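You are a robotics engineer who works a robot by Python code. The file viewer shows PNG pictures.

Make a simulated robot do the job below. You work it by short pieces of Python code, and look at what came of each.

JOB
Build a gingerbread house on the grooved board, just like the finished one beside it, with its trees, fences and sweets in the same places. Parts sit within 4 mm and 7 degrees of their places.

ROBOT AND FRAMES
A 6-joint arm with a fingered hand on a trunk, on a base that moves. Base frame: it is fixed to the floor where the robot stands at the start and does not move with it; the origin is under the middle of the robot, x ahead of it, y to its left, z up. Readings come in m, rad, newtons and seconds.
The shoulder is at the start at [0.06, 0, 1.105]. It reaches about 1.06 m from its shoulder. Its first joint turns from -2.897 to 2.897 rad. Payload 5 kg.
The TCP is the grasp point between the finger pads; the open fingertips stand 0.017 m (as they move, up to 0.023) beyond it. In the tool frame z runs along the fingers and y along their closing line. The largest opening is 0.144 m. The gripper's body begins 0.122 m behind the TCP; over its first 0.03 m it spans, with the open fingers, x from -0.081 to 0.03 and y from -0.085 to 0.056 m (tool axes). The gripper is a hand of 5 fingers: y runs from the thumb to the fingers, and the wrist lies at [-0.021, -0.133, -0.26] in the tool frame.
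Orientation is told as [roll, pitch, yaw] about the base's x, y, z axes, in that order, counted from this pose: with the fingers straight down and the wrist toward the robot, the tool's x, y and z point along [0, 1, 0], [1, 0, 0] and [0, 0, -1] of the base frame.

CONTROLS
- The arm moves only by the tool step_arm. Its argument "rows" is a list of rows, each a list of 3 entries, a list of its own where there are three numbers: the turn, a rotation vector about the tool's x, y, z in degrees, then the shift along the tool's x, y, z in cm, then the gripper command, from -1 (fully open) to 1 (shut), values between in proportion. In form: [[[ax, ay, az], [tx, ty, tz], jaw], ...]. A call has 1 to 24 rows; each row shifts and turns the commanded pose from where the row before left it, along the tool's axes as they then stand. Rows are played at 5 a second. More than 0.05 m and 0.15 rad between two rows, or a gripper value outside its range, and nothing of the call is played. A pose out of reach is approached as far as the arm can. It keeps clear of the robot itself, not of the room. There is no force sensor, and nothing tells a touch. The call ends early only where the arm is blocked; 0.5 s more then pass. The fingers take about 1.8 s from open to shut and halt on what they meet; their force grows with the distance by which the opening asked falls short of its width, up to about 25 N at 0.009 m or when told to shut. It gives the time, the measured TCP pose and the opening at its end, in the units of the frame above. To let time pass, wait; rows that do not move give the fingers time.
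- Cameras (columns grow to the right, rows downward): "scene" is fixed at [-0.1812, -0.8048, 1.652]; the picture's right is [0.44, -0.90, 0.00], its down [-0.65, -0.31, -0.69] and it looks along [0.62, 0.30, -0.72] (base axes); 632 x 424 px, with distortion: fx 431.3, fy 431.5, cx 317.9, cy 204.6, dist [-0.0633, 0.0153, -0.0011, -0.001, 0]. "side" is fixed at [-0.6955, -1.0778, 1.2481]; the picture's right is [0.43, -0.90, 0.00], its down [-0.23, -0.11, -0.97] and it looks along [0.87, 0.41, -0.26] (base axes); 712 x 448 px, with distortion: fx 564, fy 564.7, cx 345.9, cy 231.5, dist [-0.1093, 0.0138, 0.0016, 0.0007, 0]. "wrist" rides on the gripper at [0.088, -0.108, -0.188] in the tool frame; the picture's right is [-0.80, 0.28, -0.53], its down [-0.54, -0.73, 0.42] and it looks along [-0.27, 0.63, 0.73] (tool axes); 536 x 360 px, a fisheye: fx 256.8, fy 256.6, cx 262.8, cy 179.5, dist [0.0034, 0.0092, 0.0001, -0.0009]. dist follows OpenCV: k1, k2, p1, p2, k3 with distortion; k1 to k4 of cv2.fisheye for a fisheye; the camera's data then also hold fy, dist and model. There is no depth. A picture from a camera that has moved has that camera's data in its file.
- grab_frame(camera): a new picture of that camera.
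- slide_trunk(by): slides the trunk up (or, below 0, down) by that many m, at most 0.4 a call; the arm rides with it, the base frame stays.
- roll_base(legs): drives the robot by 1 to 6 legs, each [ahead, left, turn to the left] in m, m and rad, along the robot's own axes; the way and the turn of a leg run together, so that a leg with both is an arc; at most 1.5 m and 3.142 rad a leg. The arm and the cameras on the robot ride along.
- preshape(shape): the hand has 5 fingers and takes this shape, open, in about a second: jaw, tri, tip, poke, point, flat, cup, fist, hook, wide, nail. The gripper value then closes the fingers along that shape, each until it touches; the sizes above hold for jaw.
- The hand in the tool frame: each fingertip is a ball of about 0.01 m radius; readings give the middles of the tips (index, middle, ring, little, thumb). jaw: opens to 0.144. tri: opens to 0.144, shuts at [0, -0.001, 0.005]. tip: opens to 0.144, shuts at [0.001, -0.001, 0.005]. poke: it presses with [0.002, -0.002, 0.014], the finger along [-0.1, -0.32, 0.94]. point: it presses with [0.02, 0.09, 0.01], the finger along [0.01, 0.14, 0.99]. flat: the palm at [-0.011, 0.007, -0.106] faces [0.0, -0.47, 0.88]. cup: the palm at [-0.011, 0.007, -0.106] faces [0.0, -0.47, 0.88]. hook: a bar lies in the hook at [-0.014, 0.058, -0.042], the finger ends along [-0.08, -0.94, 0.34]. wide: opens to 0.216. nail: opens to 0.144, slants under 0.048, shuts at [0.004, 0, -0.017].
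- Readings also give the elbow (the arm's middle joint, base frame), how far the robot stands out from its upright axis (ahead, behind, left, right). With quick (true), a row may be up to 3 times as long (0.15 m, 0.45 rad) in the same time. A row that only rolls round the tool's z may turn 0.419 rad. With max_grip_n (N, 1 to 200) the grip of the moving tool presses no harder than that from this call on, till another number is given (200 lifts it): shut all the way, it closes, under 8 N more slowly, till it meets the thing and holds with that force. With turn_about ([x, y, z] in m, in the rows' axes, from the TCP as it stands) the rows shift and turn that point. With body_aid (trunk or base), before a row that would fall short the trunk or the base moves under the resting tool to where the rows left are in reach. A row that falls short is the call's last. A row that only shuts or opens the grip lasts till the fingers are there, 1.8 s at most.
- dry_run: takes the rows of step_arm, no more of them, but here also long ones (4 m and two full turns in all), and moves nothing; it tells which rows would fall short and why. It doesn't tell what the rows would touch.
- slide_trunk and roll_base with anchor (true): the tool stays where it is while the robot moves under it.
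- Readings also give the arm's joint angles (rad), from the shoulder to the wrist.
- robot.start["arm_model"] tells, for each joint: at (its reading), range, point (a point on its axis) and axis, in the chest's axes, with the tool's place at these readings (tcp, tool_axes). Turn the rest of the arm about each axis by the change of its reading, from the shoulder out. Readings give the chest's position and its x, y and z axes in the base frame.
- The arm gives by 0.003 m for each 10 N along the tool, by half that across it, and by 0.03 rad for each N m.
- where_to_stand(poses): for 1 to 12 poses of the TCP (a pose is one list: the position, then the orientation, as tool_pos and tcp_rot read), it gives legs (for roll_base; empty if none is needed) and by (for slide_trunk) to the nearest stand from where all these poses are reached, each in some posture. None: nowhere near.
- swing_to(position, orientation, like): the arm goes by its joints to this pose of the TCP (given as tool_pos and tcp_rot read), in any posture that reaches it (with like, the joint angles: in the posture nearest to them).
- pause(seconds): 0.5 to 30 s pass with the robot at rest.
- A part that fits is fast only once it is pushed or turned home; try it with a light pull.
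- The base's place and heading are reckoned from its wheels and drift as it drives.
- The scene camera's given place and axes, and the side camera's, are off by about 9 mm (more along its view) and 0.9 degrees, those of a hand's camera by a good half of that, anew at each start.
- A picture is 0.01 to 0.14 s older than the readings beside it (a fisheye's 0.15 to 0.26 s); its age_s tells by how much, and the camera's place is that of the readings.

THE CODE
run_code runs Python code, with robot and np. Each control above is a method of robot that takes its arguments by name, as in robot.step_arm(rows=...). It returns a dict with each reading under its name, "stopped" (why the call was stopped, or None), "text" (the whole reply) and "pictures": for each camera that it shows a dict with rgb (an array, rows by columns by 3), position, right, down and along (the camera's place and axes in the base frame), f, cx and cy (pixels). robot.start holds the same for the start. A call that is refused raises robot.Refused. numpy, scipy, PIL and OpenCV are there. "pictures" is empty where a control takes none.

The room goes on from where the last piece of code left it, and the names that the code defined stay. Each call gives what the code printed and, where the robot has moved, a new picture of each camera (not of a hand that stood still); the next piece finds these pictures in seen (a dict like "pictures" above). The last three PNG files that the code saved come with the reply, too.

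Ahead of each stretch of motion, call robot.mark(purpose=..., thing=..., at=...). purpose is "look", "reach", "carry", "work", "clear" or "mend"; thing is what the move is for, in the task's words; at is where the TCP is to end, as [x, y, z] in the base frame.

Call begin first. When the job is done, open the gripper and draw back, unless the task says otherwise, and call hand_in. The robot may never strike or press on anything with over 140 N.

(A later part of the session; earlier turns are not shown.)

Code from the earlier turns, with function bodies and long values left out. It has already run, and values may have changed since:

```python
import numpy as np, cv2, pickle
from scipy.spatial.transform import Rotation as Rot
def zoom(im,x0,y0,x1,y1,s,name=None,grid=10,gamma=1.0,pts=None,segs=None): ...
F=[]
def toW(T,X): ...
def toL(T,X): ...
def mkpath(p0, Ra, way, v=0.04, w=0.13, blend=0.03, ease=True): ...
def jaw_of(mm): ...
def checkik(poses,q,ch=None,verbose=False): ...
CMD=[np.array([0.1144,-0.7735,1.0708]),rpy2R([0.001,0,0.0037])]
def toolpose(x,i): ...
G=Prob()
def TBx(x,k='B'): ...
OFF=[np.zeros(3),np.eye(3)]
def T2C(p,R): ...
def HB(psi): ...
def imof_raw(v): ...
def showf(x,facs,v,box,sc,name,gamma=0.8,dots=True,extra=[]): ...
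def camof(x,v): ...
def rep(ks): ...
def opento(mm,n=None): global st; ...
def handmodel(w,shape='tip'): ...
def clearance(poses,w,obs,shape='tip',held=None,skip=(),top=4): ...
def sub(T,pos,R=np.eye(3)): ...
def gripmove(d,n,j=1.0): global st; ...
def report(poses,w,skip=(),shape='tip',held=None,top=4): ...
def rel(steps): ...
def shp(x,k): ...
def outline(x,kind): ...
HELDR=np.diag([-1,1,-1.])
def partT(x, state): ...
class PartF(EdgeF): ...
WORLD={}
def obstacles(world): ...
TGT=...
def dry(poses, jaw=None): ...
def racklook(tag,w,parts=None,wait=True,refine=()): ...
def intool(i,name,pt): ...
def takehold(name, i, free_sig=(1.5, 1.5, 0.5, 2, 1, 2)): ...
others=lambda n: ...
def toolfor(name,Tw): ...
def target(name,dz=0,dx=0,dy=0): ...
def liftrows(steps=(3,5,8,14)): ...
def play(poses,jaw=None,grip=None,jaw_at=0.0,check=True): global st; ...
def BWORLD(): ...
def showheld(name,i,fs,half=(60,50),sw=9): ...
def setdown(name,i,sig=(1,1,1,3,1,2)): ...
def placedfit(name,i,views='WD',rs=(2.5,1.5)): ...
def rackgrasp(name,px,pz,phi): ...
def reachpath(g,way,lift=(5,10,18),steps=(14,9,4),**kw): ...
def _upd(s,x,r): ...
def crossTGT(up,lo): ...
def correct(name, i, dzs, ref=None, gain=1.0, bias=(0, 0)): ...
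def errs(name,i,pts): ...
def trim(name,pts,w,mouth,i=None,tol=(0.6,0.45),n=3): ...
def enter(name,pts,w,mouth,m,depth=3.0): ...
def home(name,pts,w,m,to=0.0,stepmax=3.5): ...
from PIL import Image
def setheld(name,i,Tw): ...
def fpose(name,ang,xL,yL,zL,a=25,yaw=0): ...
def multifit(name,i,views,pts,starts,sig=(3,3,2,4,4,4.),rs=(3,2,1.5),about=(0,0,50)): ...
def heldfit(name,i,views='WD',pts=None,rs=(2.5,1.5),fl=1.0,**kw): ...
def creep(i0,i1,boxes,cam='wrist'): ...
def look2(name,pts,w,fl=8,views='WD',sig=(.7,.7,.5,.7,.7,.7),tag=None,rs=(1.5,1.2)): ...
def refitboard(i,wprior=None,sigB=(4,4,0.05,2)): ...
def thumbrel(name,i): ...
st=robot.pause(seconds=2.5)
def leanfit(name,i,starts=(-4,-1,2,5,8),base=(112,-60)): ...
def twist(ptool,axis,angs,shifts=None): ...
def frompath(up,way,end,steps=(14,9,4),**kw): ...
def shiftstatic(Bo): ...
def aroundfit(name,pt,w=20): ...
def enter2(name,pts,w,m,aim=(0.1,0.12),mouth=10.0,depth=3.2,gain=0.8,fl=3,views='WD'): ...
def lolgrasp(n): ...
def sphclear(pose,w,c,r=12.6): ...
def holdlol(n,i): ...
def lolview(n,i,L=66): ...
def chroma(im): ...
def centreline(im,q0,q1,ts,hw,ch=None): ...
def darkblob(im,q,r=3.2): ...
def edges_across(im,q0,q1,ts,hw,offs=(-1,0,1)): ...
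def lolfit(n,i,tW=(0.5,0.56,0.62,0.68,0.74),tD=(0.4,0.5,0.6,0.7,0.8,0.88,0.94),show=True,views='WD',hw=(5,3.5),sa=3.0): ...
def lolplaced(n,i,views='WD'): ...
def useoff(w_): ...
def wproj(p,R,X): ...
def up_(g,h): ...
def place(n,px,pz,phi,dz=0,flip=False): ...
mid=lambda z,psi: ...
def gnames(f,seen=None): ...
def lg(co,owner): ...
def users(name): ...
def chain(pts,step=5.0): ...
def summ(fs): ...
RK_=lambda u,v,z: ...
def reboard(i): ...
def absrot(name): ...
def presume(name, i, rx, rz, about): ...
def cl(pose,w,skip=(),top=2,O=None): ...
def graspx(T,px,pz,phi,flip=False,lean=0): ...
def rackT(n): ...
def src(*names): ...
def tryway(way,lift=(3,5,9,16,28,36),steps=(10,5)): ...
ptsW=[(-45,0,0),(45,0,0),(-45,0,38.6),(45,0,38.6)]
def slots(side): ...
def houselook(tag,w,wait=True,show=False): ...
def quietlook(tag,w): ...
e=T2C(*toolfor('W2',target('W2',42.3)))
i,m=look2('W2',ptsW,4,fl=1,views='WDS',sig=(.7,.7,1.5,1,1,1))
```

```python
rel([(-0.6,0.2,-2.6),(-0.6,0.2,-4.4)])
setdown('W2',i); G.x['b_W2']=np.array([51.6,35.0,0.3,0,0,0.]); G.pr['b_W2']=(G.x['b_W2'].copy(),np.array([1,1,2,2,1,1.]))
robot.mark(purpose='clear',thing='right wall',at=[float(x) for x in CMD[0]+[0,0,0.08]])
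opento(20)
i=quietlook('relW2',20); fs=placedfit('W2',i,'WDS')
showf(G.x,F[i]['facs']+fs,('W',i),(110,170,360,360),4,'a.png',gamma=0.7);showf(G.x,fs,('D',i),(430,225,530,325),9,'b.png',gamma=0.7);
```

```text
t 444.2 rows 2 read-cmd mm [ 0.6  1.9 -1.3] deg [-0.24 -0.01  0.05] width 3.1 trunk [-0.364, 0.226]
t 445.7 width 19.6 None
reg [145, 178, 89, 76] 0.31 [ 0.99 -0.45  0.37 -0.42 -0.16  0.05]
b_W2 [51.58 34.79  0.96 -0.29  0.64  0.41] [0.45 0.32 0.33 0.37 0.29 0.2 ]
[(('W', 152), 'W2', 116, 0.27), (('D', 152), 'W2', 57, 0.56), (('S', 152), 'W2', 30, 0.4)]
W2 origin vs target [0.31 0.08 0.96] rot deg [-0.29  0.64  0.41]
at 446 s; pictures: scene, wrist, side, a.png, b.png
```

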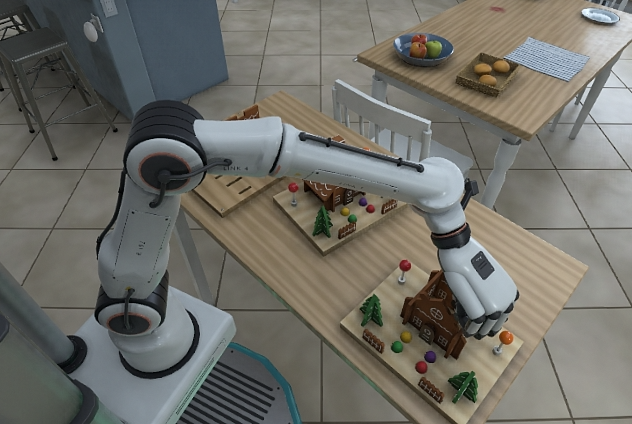

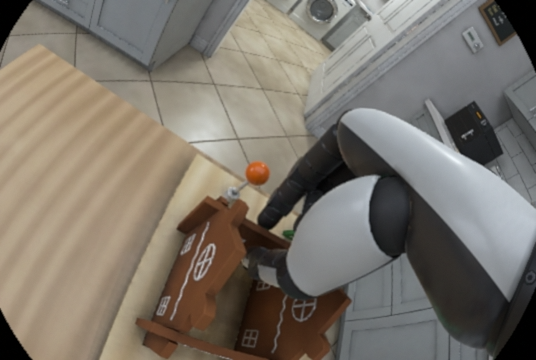

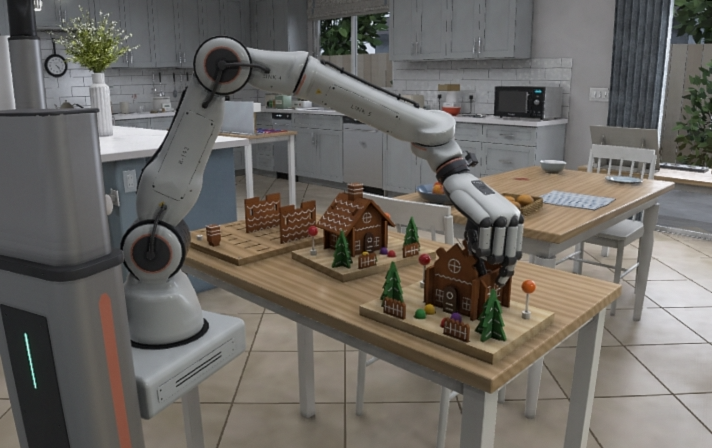

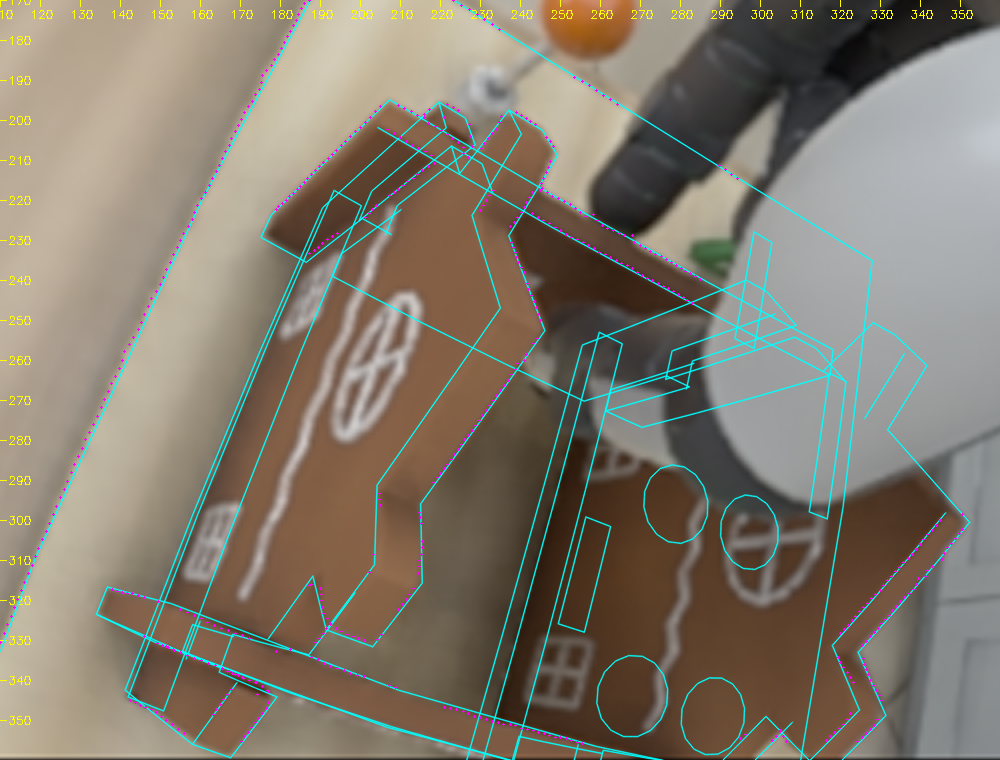

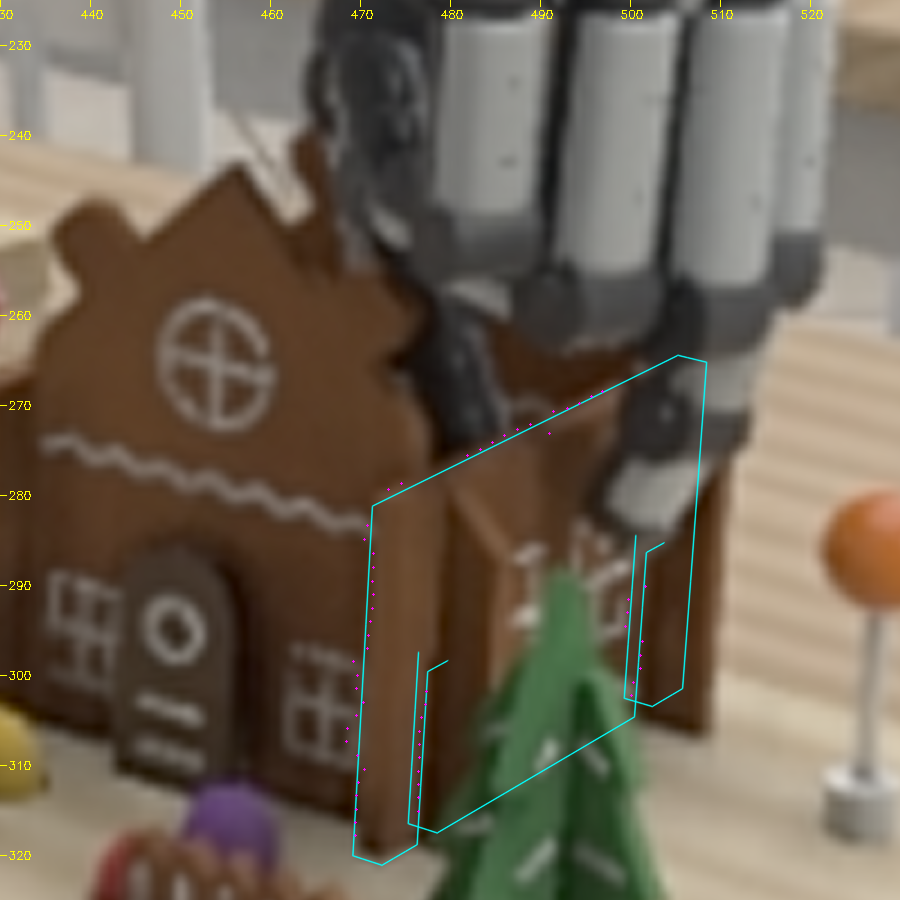

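```python
G.x['b_W2']=np.array([51.6,35.0,0.3,0,0,0.])
S_,L_=handmodel(4)
for nm in ('thumb','index','middle'):
    s=S_[L_==nm]; print(nm,len(s)); print(np.round(s[s[:,2]>-75],1).tolist())
print(set(L_))
print(np.round(outline(G.x,'roof')[0],1).tolist()); print([np.round(l,1).tolist() for l in outline(G.x,'roof')[1:]])
print(np.round(outline(G.x,'gable')[0],1).tolist())
print(G.x['th'],G.x['s_gable'],G.x['s_roof'],G.pr['s_gable'],G.pr['s_roof'])
print(np.round(HELDR,2)); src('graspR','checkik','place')
print(robot.start['arm_model'])
```

```text
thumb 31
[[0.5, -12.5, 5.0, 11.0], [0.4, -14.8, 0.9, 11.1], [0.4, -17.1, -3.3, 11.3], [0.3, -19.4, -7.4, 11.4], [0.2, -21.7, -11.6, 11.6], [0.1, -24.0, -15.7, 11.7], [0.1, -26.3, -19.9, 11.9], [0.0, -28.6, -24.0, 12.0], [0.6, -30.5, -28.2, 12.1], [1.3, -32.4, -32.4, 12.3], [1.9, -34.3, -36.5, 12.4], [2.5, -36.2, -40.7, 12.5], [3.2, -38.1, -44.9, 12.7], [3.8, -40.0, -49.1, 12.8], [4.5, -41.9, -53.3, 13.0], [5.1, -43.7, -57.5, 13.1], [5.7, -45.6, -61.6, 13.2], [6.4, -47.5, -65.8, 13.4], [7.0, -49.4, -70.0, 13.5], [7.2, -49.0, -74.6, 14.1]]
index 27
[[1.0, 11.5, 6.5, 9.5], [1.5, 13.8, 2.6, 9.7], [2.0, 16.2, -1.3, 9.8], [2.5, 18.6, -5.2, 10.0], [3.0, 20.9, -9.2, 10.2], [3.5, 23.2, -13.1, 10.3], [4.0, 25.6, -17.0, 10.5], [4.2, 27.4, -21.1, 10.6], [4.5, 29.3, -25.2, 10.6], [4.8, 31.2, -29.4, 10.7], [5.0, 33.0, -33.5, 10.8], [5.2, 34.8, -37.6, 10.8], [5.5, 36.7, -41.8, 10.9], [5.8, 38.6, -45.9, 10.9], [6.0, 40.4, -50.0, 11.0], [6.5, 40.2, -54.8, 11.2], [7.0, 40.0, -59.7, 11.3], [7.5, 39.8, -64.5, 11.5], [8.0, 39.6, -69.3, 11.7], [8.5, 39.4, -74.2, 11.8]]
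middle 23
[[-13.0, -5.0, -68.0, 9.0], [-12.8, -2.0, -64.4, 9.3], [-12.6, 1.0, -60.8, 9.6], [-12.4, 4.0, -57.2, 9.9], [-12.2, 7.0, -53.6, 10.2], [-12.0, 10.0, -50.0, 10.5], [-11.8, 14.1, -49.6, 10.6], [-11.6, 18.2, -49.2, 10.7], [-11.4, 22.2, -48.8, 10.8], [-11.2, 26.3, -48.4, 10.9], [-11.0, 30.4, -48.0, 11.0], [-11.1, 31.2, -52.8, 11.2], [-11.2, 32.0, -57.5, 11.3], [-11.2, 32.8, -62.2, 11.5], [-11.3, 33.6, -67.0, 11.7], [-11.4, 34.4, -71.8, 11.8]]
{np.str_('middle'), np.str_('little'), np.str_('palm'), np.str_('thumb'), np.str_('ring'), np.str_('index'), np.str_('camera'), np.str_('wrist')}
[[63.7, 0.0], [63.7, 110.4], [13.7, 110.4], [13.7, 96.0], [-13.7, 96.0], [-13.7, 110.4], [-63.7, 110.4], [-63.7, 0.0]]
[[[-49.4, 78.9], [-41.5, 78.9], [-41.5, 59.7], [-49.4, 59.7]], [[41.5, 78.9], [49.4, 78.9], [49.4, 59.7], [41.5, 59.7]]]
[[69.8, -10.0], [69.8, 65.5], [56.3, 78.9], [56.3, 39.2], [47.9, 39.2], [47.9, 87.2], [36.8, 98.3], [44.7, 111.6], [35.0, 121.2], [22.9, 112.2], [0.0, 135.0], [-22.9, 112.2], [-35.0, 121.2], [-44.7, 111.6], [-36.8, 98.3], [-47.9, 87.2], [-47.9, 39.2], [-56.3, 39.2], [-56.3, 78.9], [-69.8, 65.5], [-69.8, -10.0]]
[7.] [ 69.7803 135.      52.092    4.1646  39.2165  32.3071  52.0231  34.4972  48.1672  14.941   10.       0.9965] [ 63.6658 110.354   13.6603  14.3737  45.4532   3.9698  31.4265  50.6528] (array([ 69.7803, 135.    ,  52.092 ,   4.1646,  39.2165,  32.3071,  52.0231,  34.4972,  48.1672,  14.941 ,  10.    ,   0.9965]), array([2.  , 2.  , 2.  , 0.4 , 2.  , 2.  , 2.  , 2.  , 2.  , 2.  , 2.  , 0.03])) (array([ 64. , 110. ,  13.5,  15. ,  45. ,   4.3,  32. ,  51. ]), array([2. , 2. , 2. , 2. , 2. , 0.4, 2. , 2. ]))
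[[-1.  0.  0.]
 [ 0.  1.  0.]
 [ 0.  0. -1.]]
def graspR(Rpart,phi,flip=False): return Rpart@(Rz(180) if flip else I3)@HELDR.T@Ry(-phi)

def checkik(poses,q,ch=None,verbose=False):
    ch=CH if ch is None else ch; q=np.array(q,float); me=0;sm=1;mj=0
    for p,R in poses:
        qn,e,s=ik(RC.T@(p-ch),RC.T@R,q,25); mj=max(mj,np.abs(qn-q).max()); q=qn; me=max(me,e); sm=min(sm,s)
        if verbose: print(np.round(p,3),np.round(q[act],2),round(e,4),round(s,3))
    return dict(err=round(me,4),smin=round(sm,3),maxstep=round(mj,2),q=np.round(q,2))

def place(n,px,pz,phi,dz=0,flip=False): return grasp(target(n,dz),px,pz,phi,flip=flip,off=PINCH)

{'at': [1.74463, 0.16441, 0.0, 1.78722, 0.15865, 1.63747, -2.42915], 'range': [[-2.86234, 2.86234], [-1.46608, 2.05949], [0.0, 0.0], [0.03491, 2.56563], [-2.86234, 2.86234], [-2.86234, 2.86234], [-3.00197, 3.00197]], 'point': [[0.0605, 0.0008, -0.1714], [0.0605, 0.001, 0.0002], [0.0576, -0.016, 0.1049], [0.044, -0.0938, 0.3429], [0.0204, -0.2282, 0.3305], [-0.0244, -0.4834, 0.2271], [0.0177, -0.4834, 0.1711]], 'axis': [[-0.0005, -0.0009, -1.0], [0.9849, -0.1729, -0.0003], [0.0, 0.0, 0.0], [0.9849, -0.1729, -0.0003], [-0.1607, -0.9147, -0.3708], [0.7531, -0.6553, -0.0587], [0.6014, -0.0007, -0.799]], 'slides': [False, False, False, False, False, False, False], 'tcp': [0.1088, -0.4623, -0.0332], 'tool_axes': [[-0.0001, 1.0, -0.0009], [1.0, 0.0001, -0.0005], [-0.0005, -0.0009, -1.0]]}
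at 446 s; pictures: none, as the robot has not moved
```

```python
def WB(i,held=None):
    W=dict(BWORLD()); 
    if held: W.pop(held,None)
    return W
fr=[136,137,138,139,140,141,142,146,147,148,149,150,151,152]
# held walls in those frames hide parts of the gables: rebuild them as occluders
def worldat(i):
    W=dict(BWORLD())
    if i<=141: W['W1']=('wall',('tool','h_W1',HW['W1'],i)); W.pop('W2')
    elif i==142: W.pop('W2')
    elif i<=151: W['W2']=('wall',('tool','h_W2',HW['W2'],i))
    return W
try:
    HW
except NameError:
    HW=None
print(HW, [ (f.name if hasattr(f,'name') else None) for f in F[147]['facs']], F[147]['facs'][1].__dict__.keys())
for i_,box in ((152,(185,185,275,275)),(149,(180,200,250,270))):
    pass
a=showf(G.x,F[152]['facs'][1:3],('W',152),(205,185,275,255),12,None,gamma=0.7)
b=showf(G.x,F[152]['facs'][1:3],('W',152),(175,275,245,345),12,None,gamma=0.7)
Image.fromarray(np.hstack([a,b])).save('a.png')
fsG=[PartF(('D',143),n,{k:v for k,v in BWORLD().items() if k!='W2'}) for n in('G1','G2')]
showf(G.x,fsG,('D',143),(425,225,515,285),12,'b.png',gamma=0.7)
fsG=[PartF(('S',143),n,{k:v for k,v in BWORLD().items() if k!='W2'}) for n in('G1','G2')]
showf(G.x,fsG,('S',143),(410,255,500,340),12,'c.png',gamma=0.7);
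```

```text
None ['board', 'G1', 'G2', 'W1'] dict_keys(['kind', 'state', 'world', 'extra', 'crease', 'floor', 'v', 'keys', 'geo', 'vis', 'pol', 'sig', 'gain', 'minc', 'step', 'name', 'sel', 'o'])
at 446 s; pictures: a.png, b.png, c.png
```

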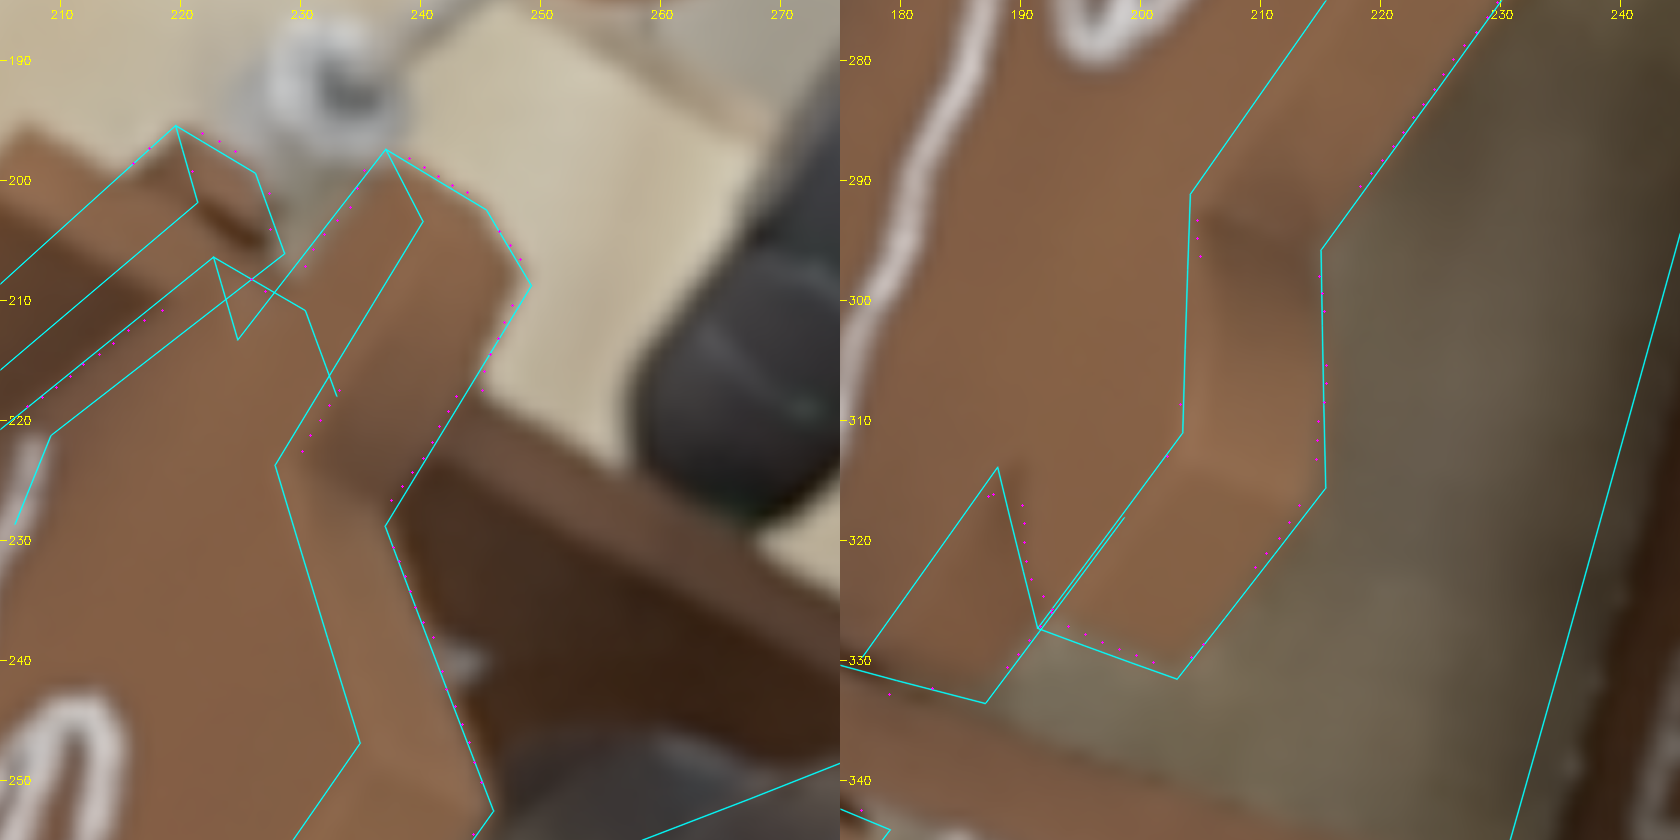

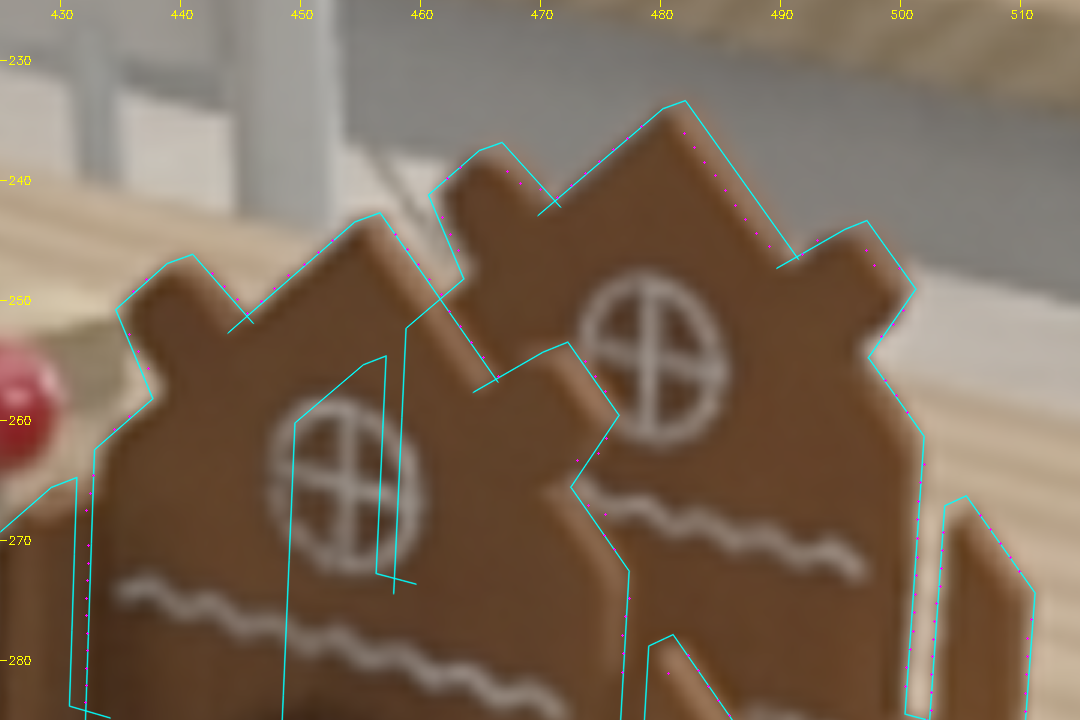

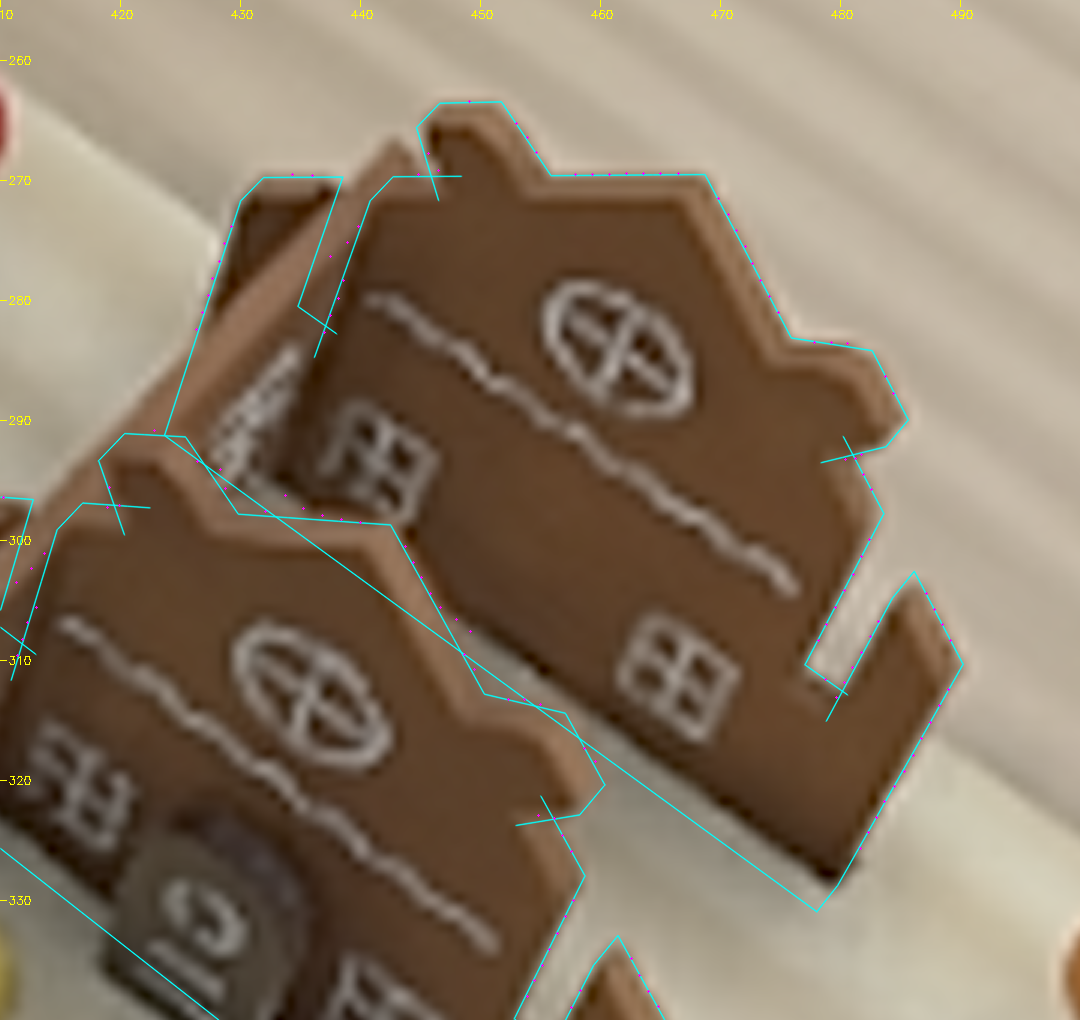

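```python
facs=[];free=['s_gable','b_G1','b_G2','b_W1']
for i_ in (137,138,139,140,141):
    W=F[i_]['hf'][0].world
    facs+=F[i_]['facs']+[PartF(('W',i_),n,W) for n in('G1','G2')]; free.append('w%d'%i_)
for i_ in (147,148,149,150,151,152):
    facs+=F[i_]['facs']; free.append('w%d'%i_)
W143={k:v for k,v in BWORLD().items() if k!='W2'}
facs+=[PartF((c,143),n,W143) for c in 'SD' for n in('G1','G2')]
xs0=G.x['s_gable'].copy(); G.pr['s_gable']=(xs0.copy(),np.array([.5,.5,.3,.2,.5,1.5,1.5,1.5,1.5,1.5,0.01,0.005]))
for n in('G1','G2'): G.pr['b_'+n]=(G.x['b_'+n].copy(),np.array([.4,.3,.2,.5,.3,.3]))
G.solve(facs,free=free,rs=(1.5,1.2),it=2); rep(['s_gable','b_G1','b_G2','b_W1']); print(np.round(xs0,2))
print(np.sqrt(np.mean(np.concatenate([f.res(G.x)*f.sig for f in facs])**2)))
# roofs: frames at the rack
rf=[i_ for i_ in range(100,146) if 'facs' in F[i_] and any(getattr(f,'name','') in('R1','R2') for f in F[i_]['facs'])]
print([(i_,F[i_]['tag']) for i_ in rf])
```

```text
s_gable [ 69.77 135.23  52.01   4.18  39.22  32.25  52.16  34.31  47.89  14.99  10.     1.  ] [0.08 0.19 0.07 0.06 0.42 0.21 0.31 0.22 0.21 0.09 0.01 0.  ]
b_G1 [-0.39 80.02  0.39 -0.22  0.01 -0.2 ] [0.12 0.1  0.16 0.07 0.08 0.04]
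b_G2 [-0.71 -9.58  0.36  0.02  0.04 -0.27] [0.15 0.19 0.16 0.12 0.09 0.1 ]
b_W1 [-52.79  35.21  -1.29  -0.27  -0.65   0.02] [0.19 0.59 1.24 0.13 0.86 0.07]
[ 69.78 135.    52.09   4.16  39.22  32.31  52.02  34.5   48.17  14.94  10.     1.  ]
0.25198952307468
[(102, 'aroundlolO'), (103, 'griplolO'), (109, 'aroundlolR'), (110, 'griplolR'), (117, 'overG1'), (118, 'aroundG1'), (119, 'gripG1'), (126, 'aroundG2'), (127, 'gripG2'), (133, 'overW1'), (134, 'aroundW1'), (135, 'gripW1'), (143, 'hoverW2'), (144, 'aroundW2'), (145, 'gripW2')]
at 446 s; pictures: none, as the robot has not moved
```

```python
G.x['b_W1']=np.array([-52.6,35.2,0.3,0,0,0.])
ims=[]
for i_ in (102,117,126,143,144):
    cam=camof(G.x,('W',i_))
    for n in ('R1','R2'):
        T=partT(G.x,WORLD[n][1])
        for sx in(-1,1):
            q=cam.proj(toW(T,np.array([[sx*45.5,-3.5,69.]])))[0]; d=toL(T,cam.p if hasattr(cam,'p') else toolpose(G.x,i_)[0])
            print(i_,n,sx,np.round(q),np.round(d))
fs=[f for f in F[143]['facs'] if getattr(f,'name','')=='R1']
a=showf(G.x,fs,('W',143),(232,118,272,158),14,None,gamma=0.7)
fs=[f for f in F[144]['facs'] if getattr(f,'name','')=='R1']
b=showf(G.x,fs,('W',144),(245,110,285,150),14,None,gamma=0.7)
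a0=zoom(imof_raw(('W',143)),232,118,272,158,14,None,gamma=0.7); b0=zoom(imof_raw(('W',144)),245,110,285,150,14,None,gamma=0.7)
Image.fromarray(np.vstack([np.hstack([a,b]),np.hstack([a0,b0])])).save('a.png')
```

```text
102 R1 -1 [361. 329.] [-201.   36.   73.]
102 R1 1 [399. 343.] [-201.   36.   73.]
102 R2 -1 [327. 466.] [-201.  200.   72.]
102 R2 1 [376. 457.] [-201.  200.   72.]
117 R1 -1 [216. 310.] [-21.  57. 213.]
117 R1 1 [263. 276.] [-21.  57. 213.]
117 R2 -1 [279. 392.] [-19. 220. 210.]
117 R2 1 [315. 352.] [-19. 220. 210.]
126 R1 -1 [218. 191.] [  1. -55. 127.]
126 R1 1 [280. 231.] [  1. -55. 127.]
126 R2 -1 [152. 328.] [  0. 107. 125.]
126 R2 1 [238. 362.] [  0. 107. 125.]
143 R1 -1 [249. 138.] [   4. -106.   98.]
143 R1 1 [307. 183.] [   4. -106.   98.]
143 R2 -1 [178. 271.] [ 3. 55. 97.]
143 R2 1 [262. 311.] [ 3. 55. 97.]
144 R1 -1 [262. 131.] [   1. -105.   74.]
144 R1 1 [322. 180.] [   1. -105.   74.]
144 R2 -1 [188. 275.] [-1. 56. 73.]
144 R2 1 [278. 317.] [-1. 56. 73.]
at 446 s; pictures: a.png
```

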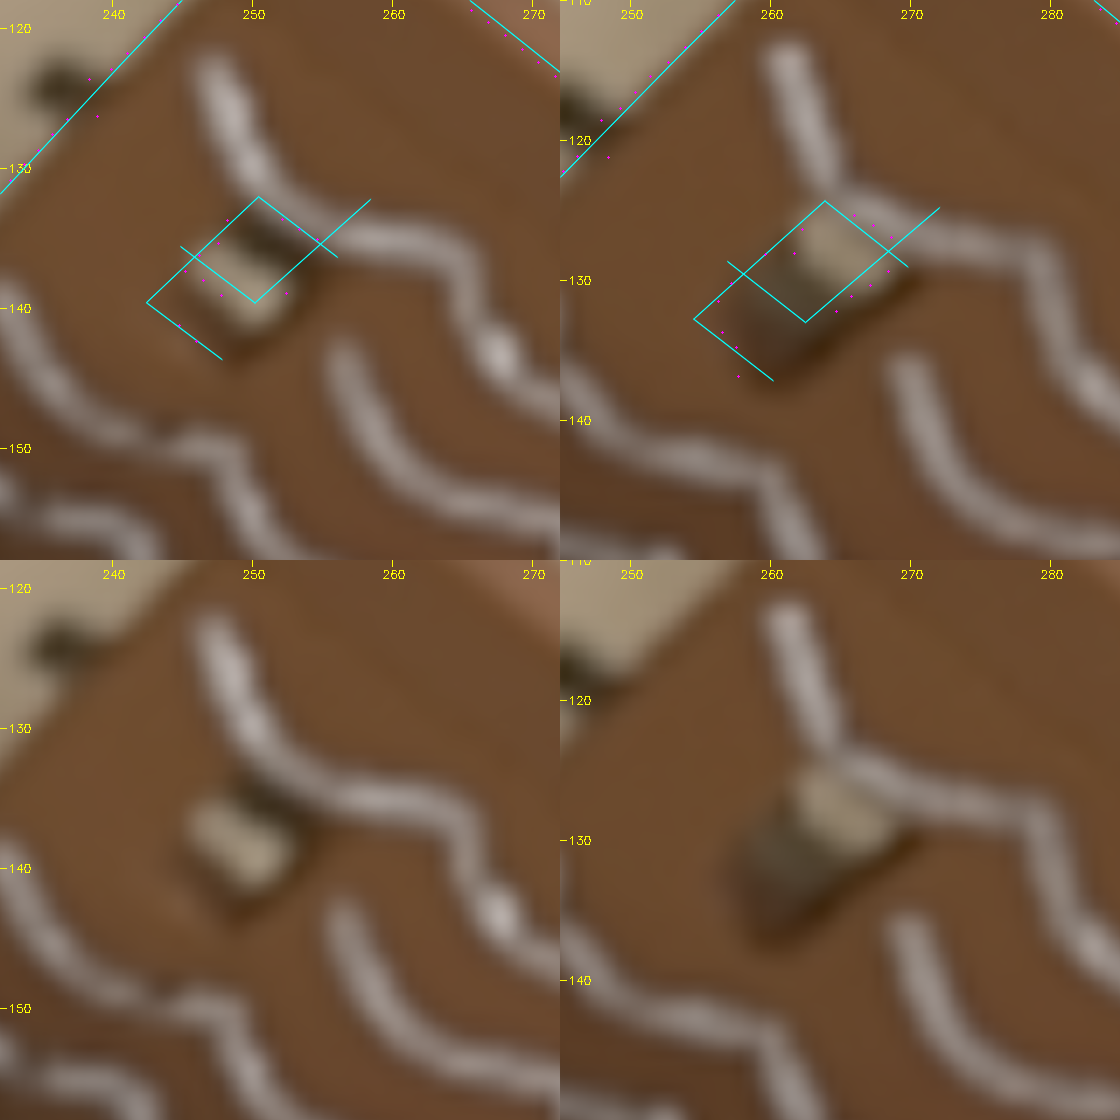

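```python
G.x['s_roof'][4]=45.0; G.x['s_roof'][5]=4.2; G.x['s_roof'][7]=52.0
HX,HY,HA=-0.55,35.2,135.55   # ridge line of the house as built
def roofT(s,theta=0,ds=0,dn=0,dy=0):
    # board-frame pose of a roof on side s, iced face outward; theta: top edge raised about the gable's eave corner
    H=shp(G.x,'roof')['H']; A=np.array([HX,HY+dy,HA]); e=np.array([s,0,-1])/2**.5; n=np.array([s,0,1])/2**.5
    z=-e; y=-n; R=np.stack([np.cross(y,z),y,z],1); p=A+e*(H+ds)+n*(3.4+dn)
    C=A+e*98.7; Rr=Rot.from_rotvec([0,s*np.radians(theta),0]).as_matrix()
    return C+Rr@(p-C),Rr@R
def roofW(*a,**k): p,R=roofT(*a,**k); return sub(TBx(G.x),p,R)
TGT['R1']=roofT(-1); TGT['R2']=roofT(1); print(TGT['R1'][0],TGT['R2'][0],np.round(roofT(1,10)[1][:,2],2))
def Oplus(**kw):
    O=obstacles({k:v for k,v in WORLD.items() if k not in('R1','R2')})
    for k,T in kw.items(): O[k]=(T,outline(G.x,'roof')[0],7.0)
    return O
O0=Oplus()
q_=st['joint angles']; ch_=np.array(st['chest position'])
def ikat(pose):
    c=checkik(mkpath(CMD[0],CMD[1],[(CMD[0]+[0,0,.12],CMD[1]),(pose[0]+[0,0,.05],pose[1]),pose],v=0.047,w=0.149),q_,ch_); return c['err'],c['smin'],c['q'].tolist()
for s in(-1,1):
    for phi in (-10,0,10):
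        g=graspx(roofW(s),0,86,phi,flip=(s>0),lean=0)
        print(s,phi,cl(g,4,top=4,O=O0),cl(g,18,top=1,O=O0),ikat(g))
```

```text
[-80.9863  35.2     59.9221] [79.8863 35.2    59.9221] [-0.57  0.    0.82]
-1 -10 [(5.3, 'G2', 'ring'), (32.5, 'G1', 'index'), (38.9, 'W2', 'index'), (40.8, 'W1', 'index')] [(1.9, 'G2', 'ring')] (np.float64(0.0), np.float64(0.083), [1.25, 0.46, 0.0, 1.3, -0.32, 1.69, 0.23])
-1 0 [(10.7, 'G2', 'ring'), (27.3, 'G1', 'index'), (38.9, 'W2', 'index'), (40.7, 'W1', 'index')] [(8.3, 'G2', 'ring')] (np.float64(0.0), np.float64(0.067), [1.2, 0.57, 0.0, 1.12, -0.52, 1.9, 0.09])
-1 10 [(18.9, 'G2', 'ring'), (19.3, 'G1', 'index'), (38.3, 'W2', 'index'), (40.8, 'W1', 'index')] [(17.2, 'G2', 'ring')] (np.float64(0.0), np.float64(0.048), [1.14, 0.69, 0.0, 0.93, -0.74, 2.12, -0.09])
1 -10 [(19.6, 'G2', 'ring'), (31.7, 'G1', 'thumb'), (39.6, 'W1', 'thumb'), (40.7, 'W2', 'thumb')] [(19.7, 'G2', 'ring')] (np.float64(0.0), np.float64(0.1), [0.73, 0.14, 0.0, 2.24, -2.25, 1.31, 2.17])
1 0 [(26.9, 'G2', 'ring'), (28.9, 'G1', 'thumb'), (39.8, 'W1', 'thumb'), (40.7, 'W2', 'thumb')] [(27.1, 'G2', 'ring')] (np.float64(0.0), np.float64(0.099), [0.67, 0.22, 0.0, 2.11, -2.13, 1.46, 1.92])
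1 10 [(20.3, 'G1', 'thumb'), (30.4, 'G2', 'thumb'), (39.5, 'W1', 'thumb'), (40.8, 'W2', 'thumb')] [(20.2, 'G1', 'thumb')] (np.float64(0.0), np.float64(0.099), [0.64, 0.32, 0.0, 1.97, -2.07, 1.62, 1.68])
at 446 s; pictures: none, as the robot has not moved
```

```python
for s in (1,-1):
    O=Oplus(first=roofW(-s)); print('second roof side',s)
    for pz in (86,89):
      for al in (0,10,15,20,25,30):
        row=[]
        for th in (4,6,8,10,12,14,16):
            g=graspx(roofW(s,th),0,pz,0,flip=(s>0),lean=-2.5+s*al)
            c=clearance([g],4,{'first':O['first']},'tip',None,(),1)[0]; row.append(c[0])
        print(pz,al,row, cl(g,4,skip=('first',),top=2,O=O))
```

```text
second roof side 1
86 0 [-14.0, -11.9, -8.2, -5.0, -1.5, 0.7, 1.3] [(29.4, 'G2', 'thumb'), (31.8, 'G1', 'thumb')]
86 10 [-9.0, -5.7, -2.0, 0.9, 1.3, 2.5, 4.5] [(30.7, 'G2', 'thumb'), (32.9, 'G1', 'thumb')]
86 15 [-5.8, -2.2, 0.9, 1.2, 2.4, 4.4, 6.9] [(31.5, 'G2', 'thumb'), (33.1, 'G1', 'thumb')]
86 20 [-3.0, 0.7, 1.0, 2.1, 3.9, 6.3, 9.0] [(32.2, 'G2', 'thumb'), (33.3, 'G1', 'thumb')]
86 25 [-0.0, 1.0, 1.9, 3.5, 5.7, 8.1, 10.8] [(32.4, 'G2', 'thumb'), (33.6, 'G1', 'thumb')]
86 30 [1.1, 1.6, 3.0, 4.9, 7.2, 9.8, 12.7] [(32.7, 'G2', 'thumb'), (33.8, 'G1', 'thumb')]
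89 0 [-13.0, -10.4, -7.4, -3.7, -0.0, 0.9, 1.8] [(29.8, 'G2', 'thumb'), (32.1, 'G1', 'thumb')]
89 10 [-8.1, -4.4, -0.7, 0.9, 1.6, 3.2, 5.4] [(31.1, 'G2', 'thumb'), (33.2, 'G1', 'thumb')]
89 15 [-5.2, -1.5, 1.1, 1.5, 2.9, 4.9, 7.5] [(31.9, 'G2', 'thumb'), (33.9, 'G1', 'thumb')]
89 20 [-2.1, 1.1, 1.4, 2.5, 4.5, 6.9, 9.6] [(32.8, 'G2', 'thumb'), (34.2, 'G1', 'thumb')]
89 25 [0.4, 1.2, 2.1, 3.8, 6.1, 8.6, 11.3] [(33.3, 'G2', 'thumb'), (34.5, 'G1', 'thumb')]
89 30 [1.1, 1.7, 3.2, 5.1, 7.4, 10.0, 12.8] [(33.6, 'G2', 'thumb'), (34.8, 'G1', 'thumb')]
second roof side -1
86 0 [-13.0, -9.7, -6.2, -2.7, -0.2, -0.1, 0.9] [(26.1, 'G2', 'ring'), (29.2, 'G1', 'index')]
86 10 [-7.4, -3.8, -0.1, 0.1, 0.6, 2.2, 4.5] [(30.4, 'G1', 'index'), (32.3, 'G2', 'ring')]
86 15 [-4.6, -1.0, 0.2, 0.4, 1.8, 4.0, 6.6] [(31.4, 'G1', 'index'), (33.7, 'G2', 'index')]
86 20 [-1.9, 0.2, 0.3, 1.4, 3.4, 6.1, 9.0] [(32.5, 'G1', 'index'), (33.7, 'G2', 'thumb')]
86 25 [0.2, 0.3, 1.1, 3.0, 5.5, 8.1, 10.9] [(33.4, 'G2', 'thumb'), (33.6, 'G1', 'index')]
86 30 [0.4, 1.0, 2.6, 4.8, 7.2, 9.8, 12.7] [(33.2, 'G2', 'thumb'), (34.7, 'G1', 'index')]
89 0 [-11.7, -9.0, -5.4, -1.7, 0.0, 0.2, 1.3] [(29.0, 'G2', 'ring'), (29.5, 'G1', 'index')]
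89 10 [-7.0, -3.3, 0.2, 0.2, 0.9, 2.6, 5.1] [(31.0, 'G1', 'index'), (34.1, 'G2', 'index')]
89 15 [-4.2, -0.5, 0.3, 0.7, 2.2, 4.5, 7.3] [(32.0, 'G1', 'index'), (34.2, 'G2', 'index')]
89 20 [-1.2, 0.6, 0.8, 2.0, 4.1, 6.8, 9.6] [(33.0, 'G1', 'index'), (34.0, 'G2', 'thumb')]
89 25 [0.8, 0.9, 1.7, 3.5, 6.0, 8.6, 11.4] [(33.8, 'G2', 'thumb'), (34.1, 'G1', 'index')]
89 30 [0.8, 1.4, 2.9, 5.1, 7.5, 10.1, 12.9] [(33.5, 'G2', 'thumb'), (35.1, 'G1', 'index')]
at 446 s; pictures: none, as the robot has not moved
```

```python
OBS=obstacles(WORLD)
print(np.round(G.x['r_R1'],2))
OFF[0]=np.array([0.0005,0.002,-0.0038]); OFF[1]=np.eye(3)
gR1=graspx(rackT('R1'),0,86,3,lean=-2.0); end=T2C(*gR1)
print(cl(gR1,23,top=3))
up=liftrows((4,9,16,25,32))
ps=frompath(up,[((0.39,-0.70,1.06),HB(-45)),((0.50,-0.42,1.08),HB(25)),((0.60,-0.24,1.03),HB(72))],end,steps=(20,14,9,4))
report(ps,22,top=6,skip=()); print(end[0]); dry(ps)
print(np.round([p for p,_ in ps],3)[::2])
```

```text
[229.54 196.27  -9.78  -0.24   0.4   -0.67]
[(6.9, 'R1', 'thumb'), (64.7, 'rack', 'thumb'), (82.5, 'table', 'thumb')]
33 rows err 0.0 smin 0.091 step 0.17 q [-0.06  0.42  0.    1.49  0.4   1.2  -1.85] [(5.8, 'W2', 'thumb', 0), (7.0, 'R1', 'index', 94), (10.3, 'G2', 'ring', 0), (17.5, 'G1', 'thumb', 0), (21.5, 'lolO', 'index', 0), (51.0, 'door', 'thumb', 0)]
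[ 0.6846 -0.1367  0.9046]
every row is in reach
[[ 0.329 -0.888  0.898]
 [ 0.329 -0.888  0.923]
 [ 0.329 -0.888  0.98 ]
 [ 0.345 -0.839  1.001]
 [ 0.367 -0.773  1.029]
 [ 0.388 -0.707  1.056]
 [ 0.414 -0.639  1.064]
 [ 0.44  -0.572  1.069]
 [ 0.467 -0.504  1.074]
 [ 0.494 -0.436  1.079]
 [ 0.527 -0.371  1.066]
 [ 0.563 -0.306  1.048]
 [ 0.601 -0.241  1.028]
 [ 0.65  -0.179  0.983]
 [ 0.685 -0.137  0.952]
 [ 0.685 -0.137  0.918]
 [ 0.685 -0.137  0.905]]
at 446 s; pictures: scene, wrist, side
```

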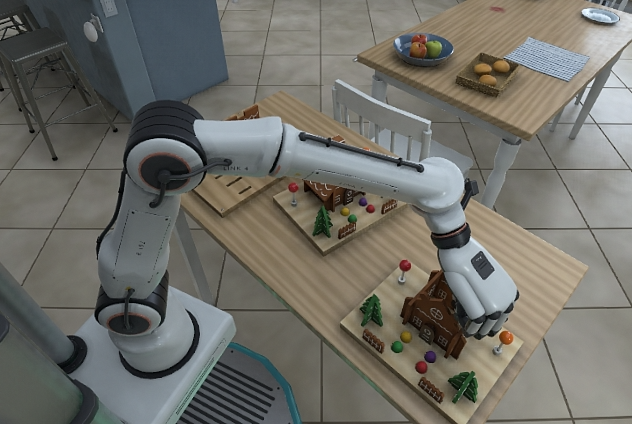

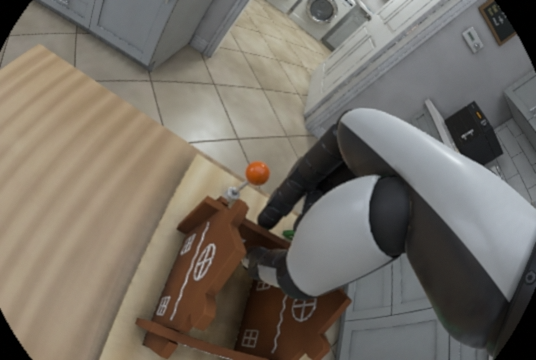

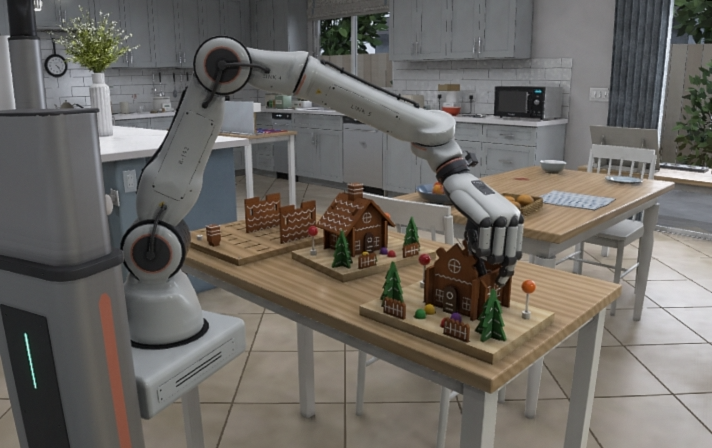

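```python
G.x['r_R1']=np.array([230.0,196.7,-9.8,-0.1,0.1,-0.3])
gR1=graspx(rackT('R1'),0,86,3,lean=-2.0); end=T2C(*gR1)
ps=frompath(up,[((0.39,-0.70,1.06),HB(-45)),((0.50,-0.42,1.08),HB(25)),((0.60,-0.24,1.03),HB(72))],end,steps=(20,14,9,4))
robot.mark(purpose='reach',thing='left roof',at=[float(x) for x in gR1[0]])
play(ps,jaw=jaw_of(24),jaw_at=0.3)
i,e=aroundfit('R1',(0,0,86),24)
```

```text
t 454.5 rows 33 read-cmd mm [-0.2  2.6 -5.4] deg [-0.08 -0.07 -0.  ] width 23.0 trunk [-0.364, 0.226]
w153 [-0.51 -1.37  0.5  -0.02  0.19  0.04] [0.22 0.25 0.46 0.13 0.11 0.11]
true-cmd [-0.4   1.61 -4.62] [-0.16  0.18  0.1 ]
r_R1 [229.81 197.08  -9.45   0.27   0.2   -0.29] [0.31 0.57 0.43 0.32 0.21 0.26]
[(('W', 153), 'R1', 152, 0.23)]
off [-0.9   0.69 -1.1 ]
at 455 s; pictures: scene, wrist, side, a.png
```

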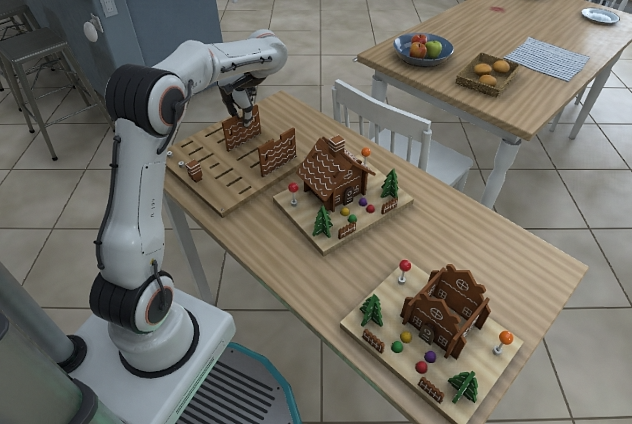

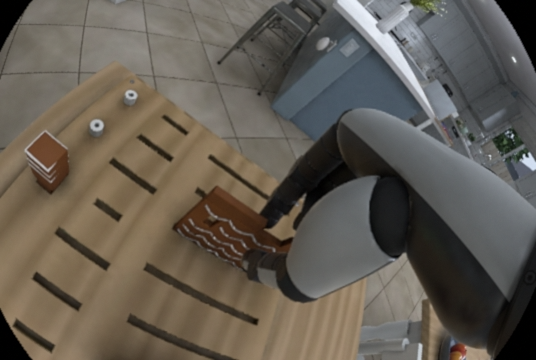

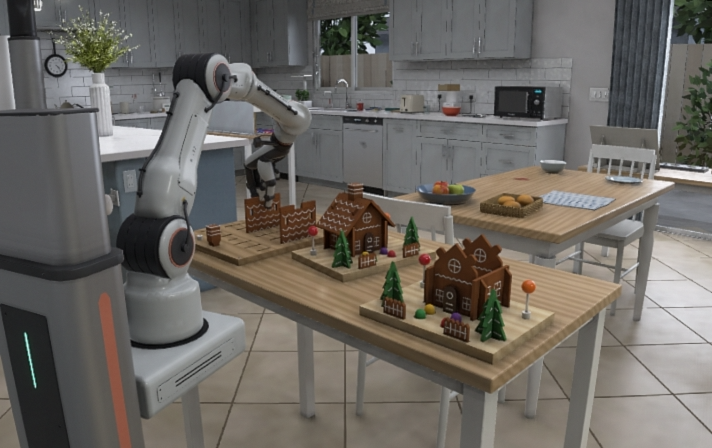

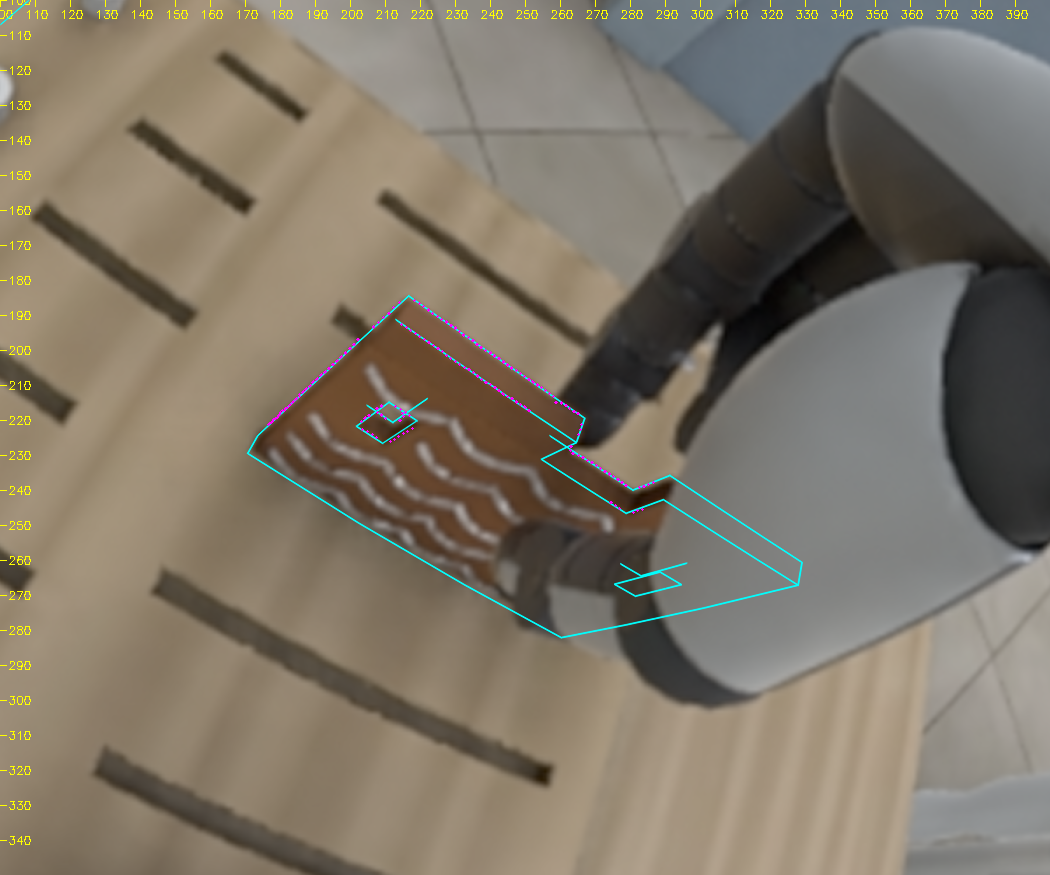

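```python
gripmove(CMD[1]@np.array([-0.9,0.7,0])*1e-3,16)
i=racklook('gripR1',4,others('R1'))
fs=takehold('R1',i); print(absrot('R1'),intool(i,'R1',(0,0,86)))
showf(G.x,F[i]['facs']+fs,('W',i),(150,160,340,300),5,'a.png',gamma=0.7)
k='b_W2'; G.pr[k]=(G.x[k].copy(),np.array([.7,.7,2,1,1,.5])); fs=placedfit('W2',i,'SD')
showf(G.x,fs,('D',i),(430,225,530,325),9,'b.png',gamma=0.7);
```

```text
t 457.5 width 3.6 None tips [[2.0, 8.7, 5.2], [-12.0, -3.2, -83.2], [-0.1, -13.6, 3.9]] read-cmd [ 0.   1.8 -3. ]
w154 [-0.24  0.14  0.19  0.02  0.02  0.01] [0.61 0.93 0.88 0.14 0.14 0.13]
true-cmd [-0.22  2.14 -2.95] [-0.08 -0.07 -0.02]
r_R1 [229.31 198.46  -8.78   0.59   0.01   0.12] [0.33 0.64 0.45 0.35 0.23 0.32]
[(('W', 154), 'R1', 149, 0.3)]
h_R1 [ 6.5054 -3.1548 90.7195] [-1.35  3.11  0.06]
[-1.3548  3.1072  0.0611] [ 1.8454 -1.12    4.87  ]
b_W2 [51.62 34.63  1.86 -0.62 -0.19  0.26] [0.32 0.49 0.38 0.29 0.49 0.19]
[(('S', 154), 'W2', 73, 0.27), (('D', 154), 'W2', 63, 0.56)]
W2 origin vs target [0.47 0.12 1.86] rot deg [-0.62 -0.19  0.26]
at 458 s; pictures: scene, wrist, side, a.png, b.png
```

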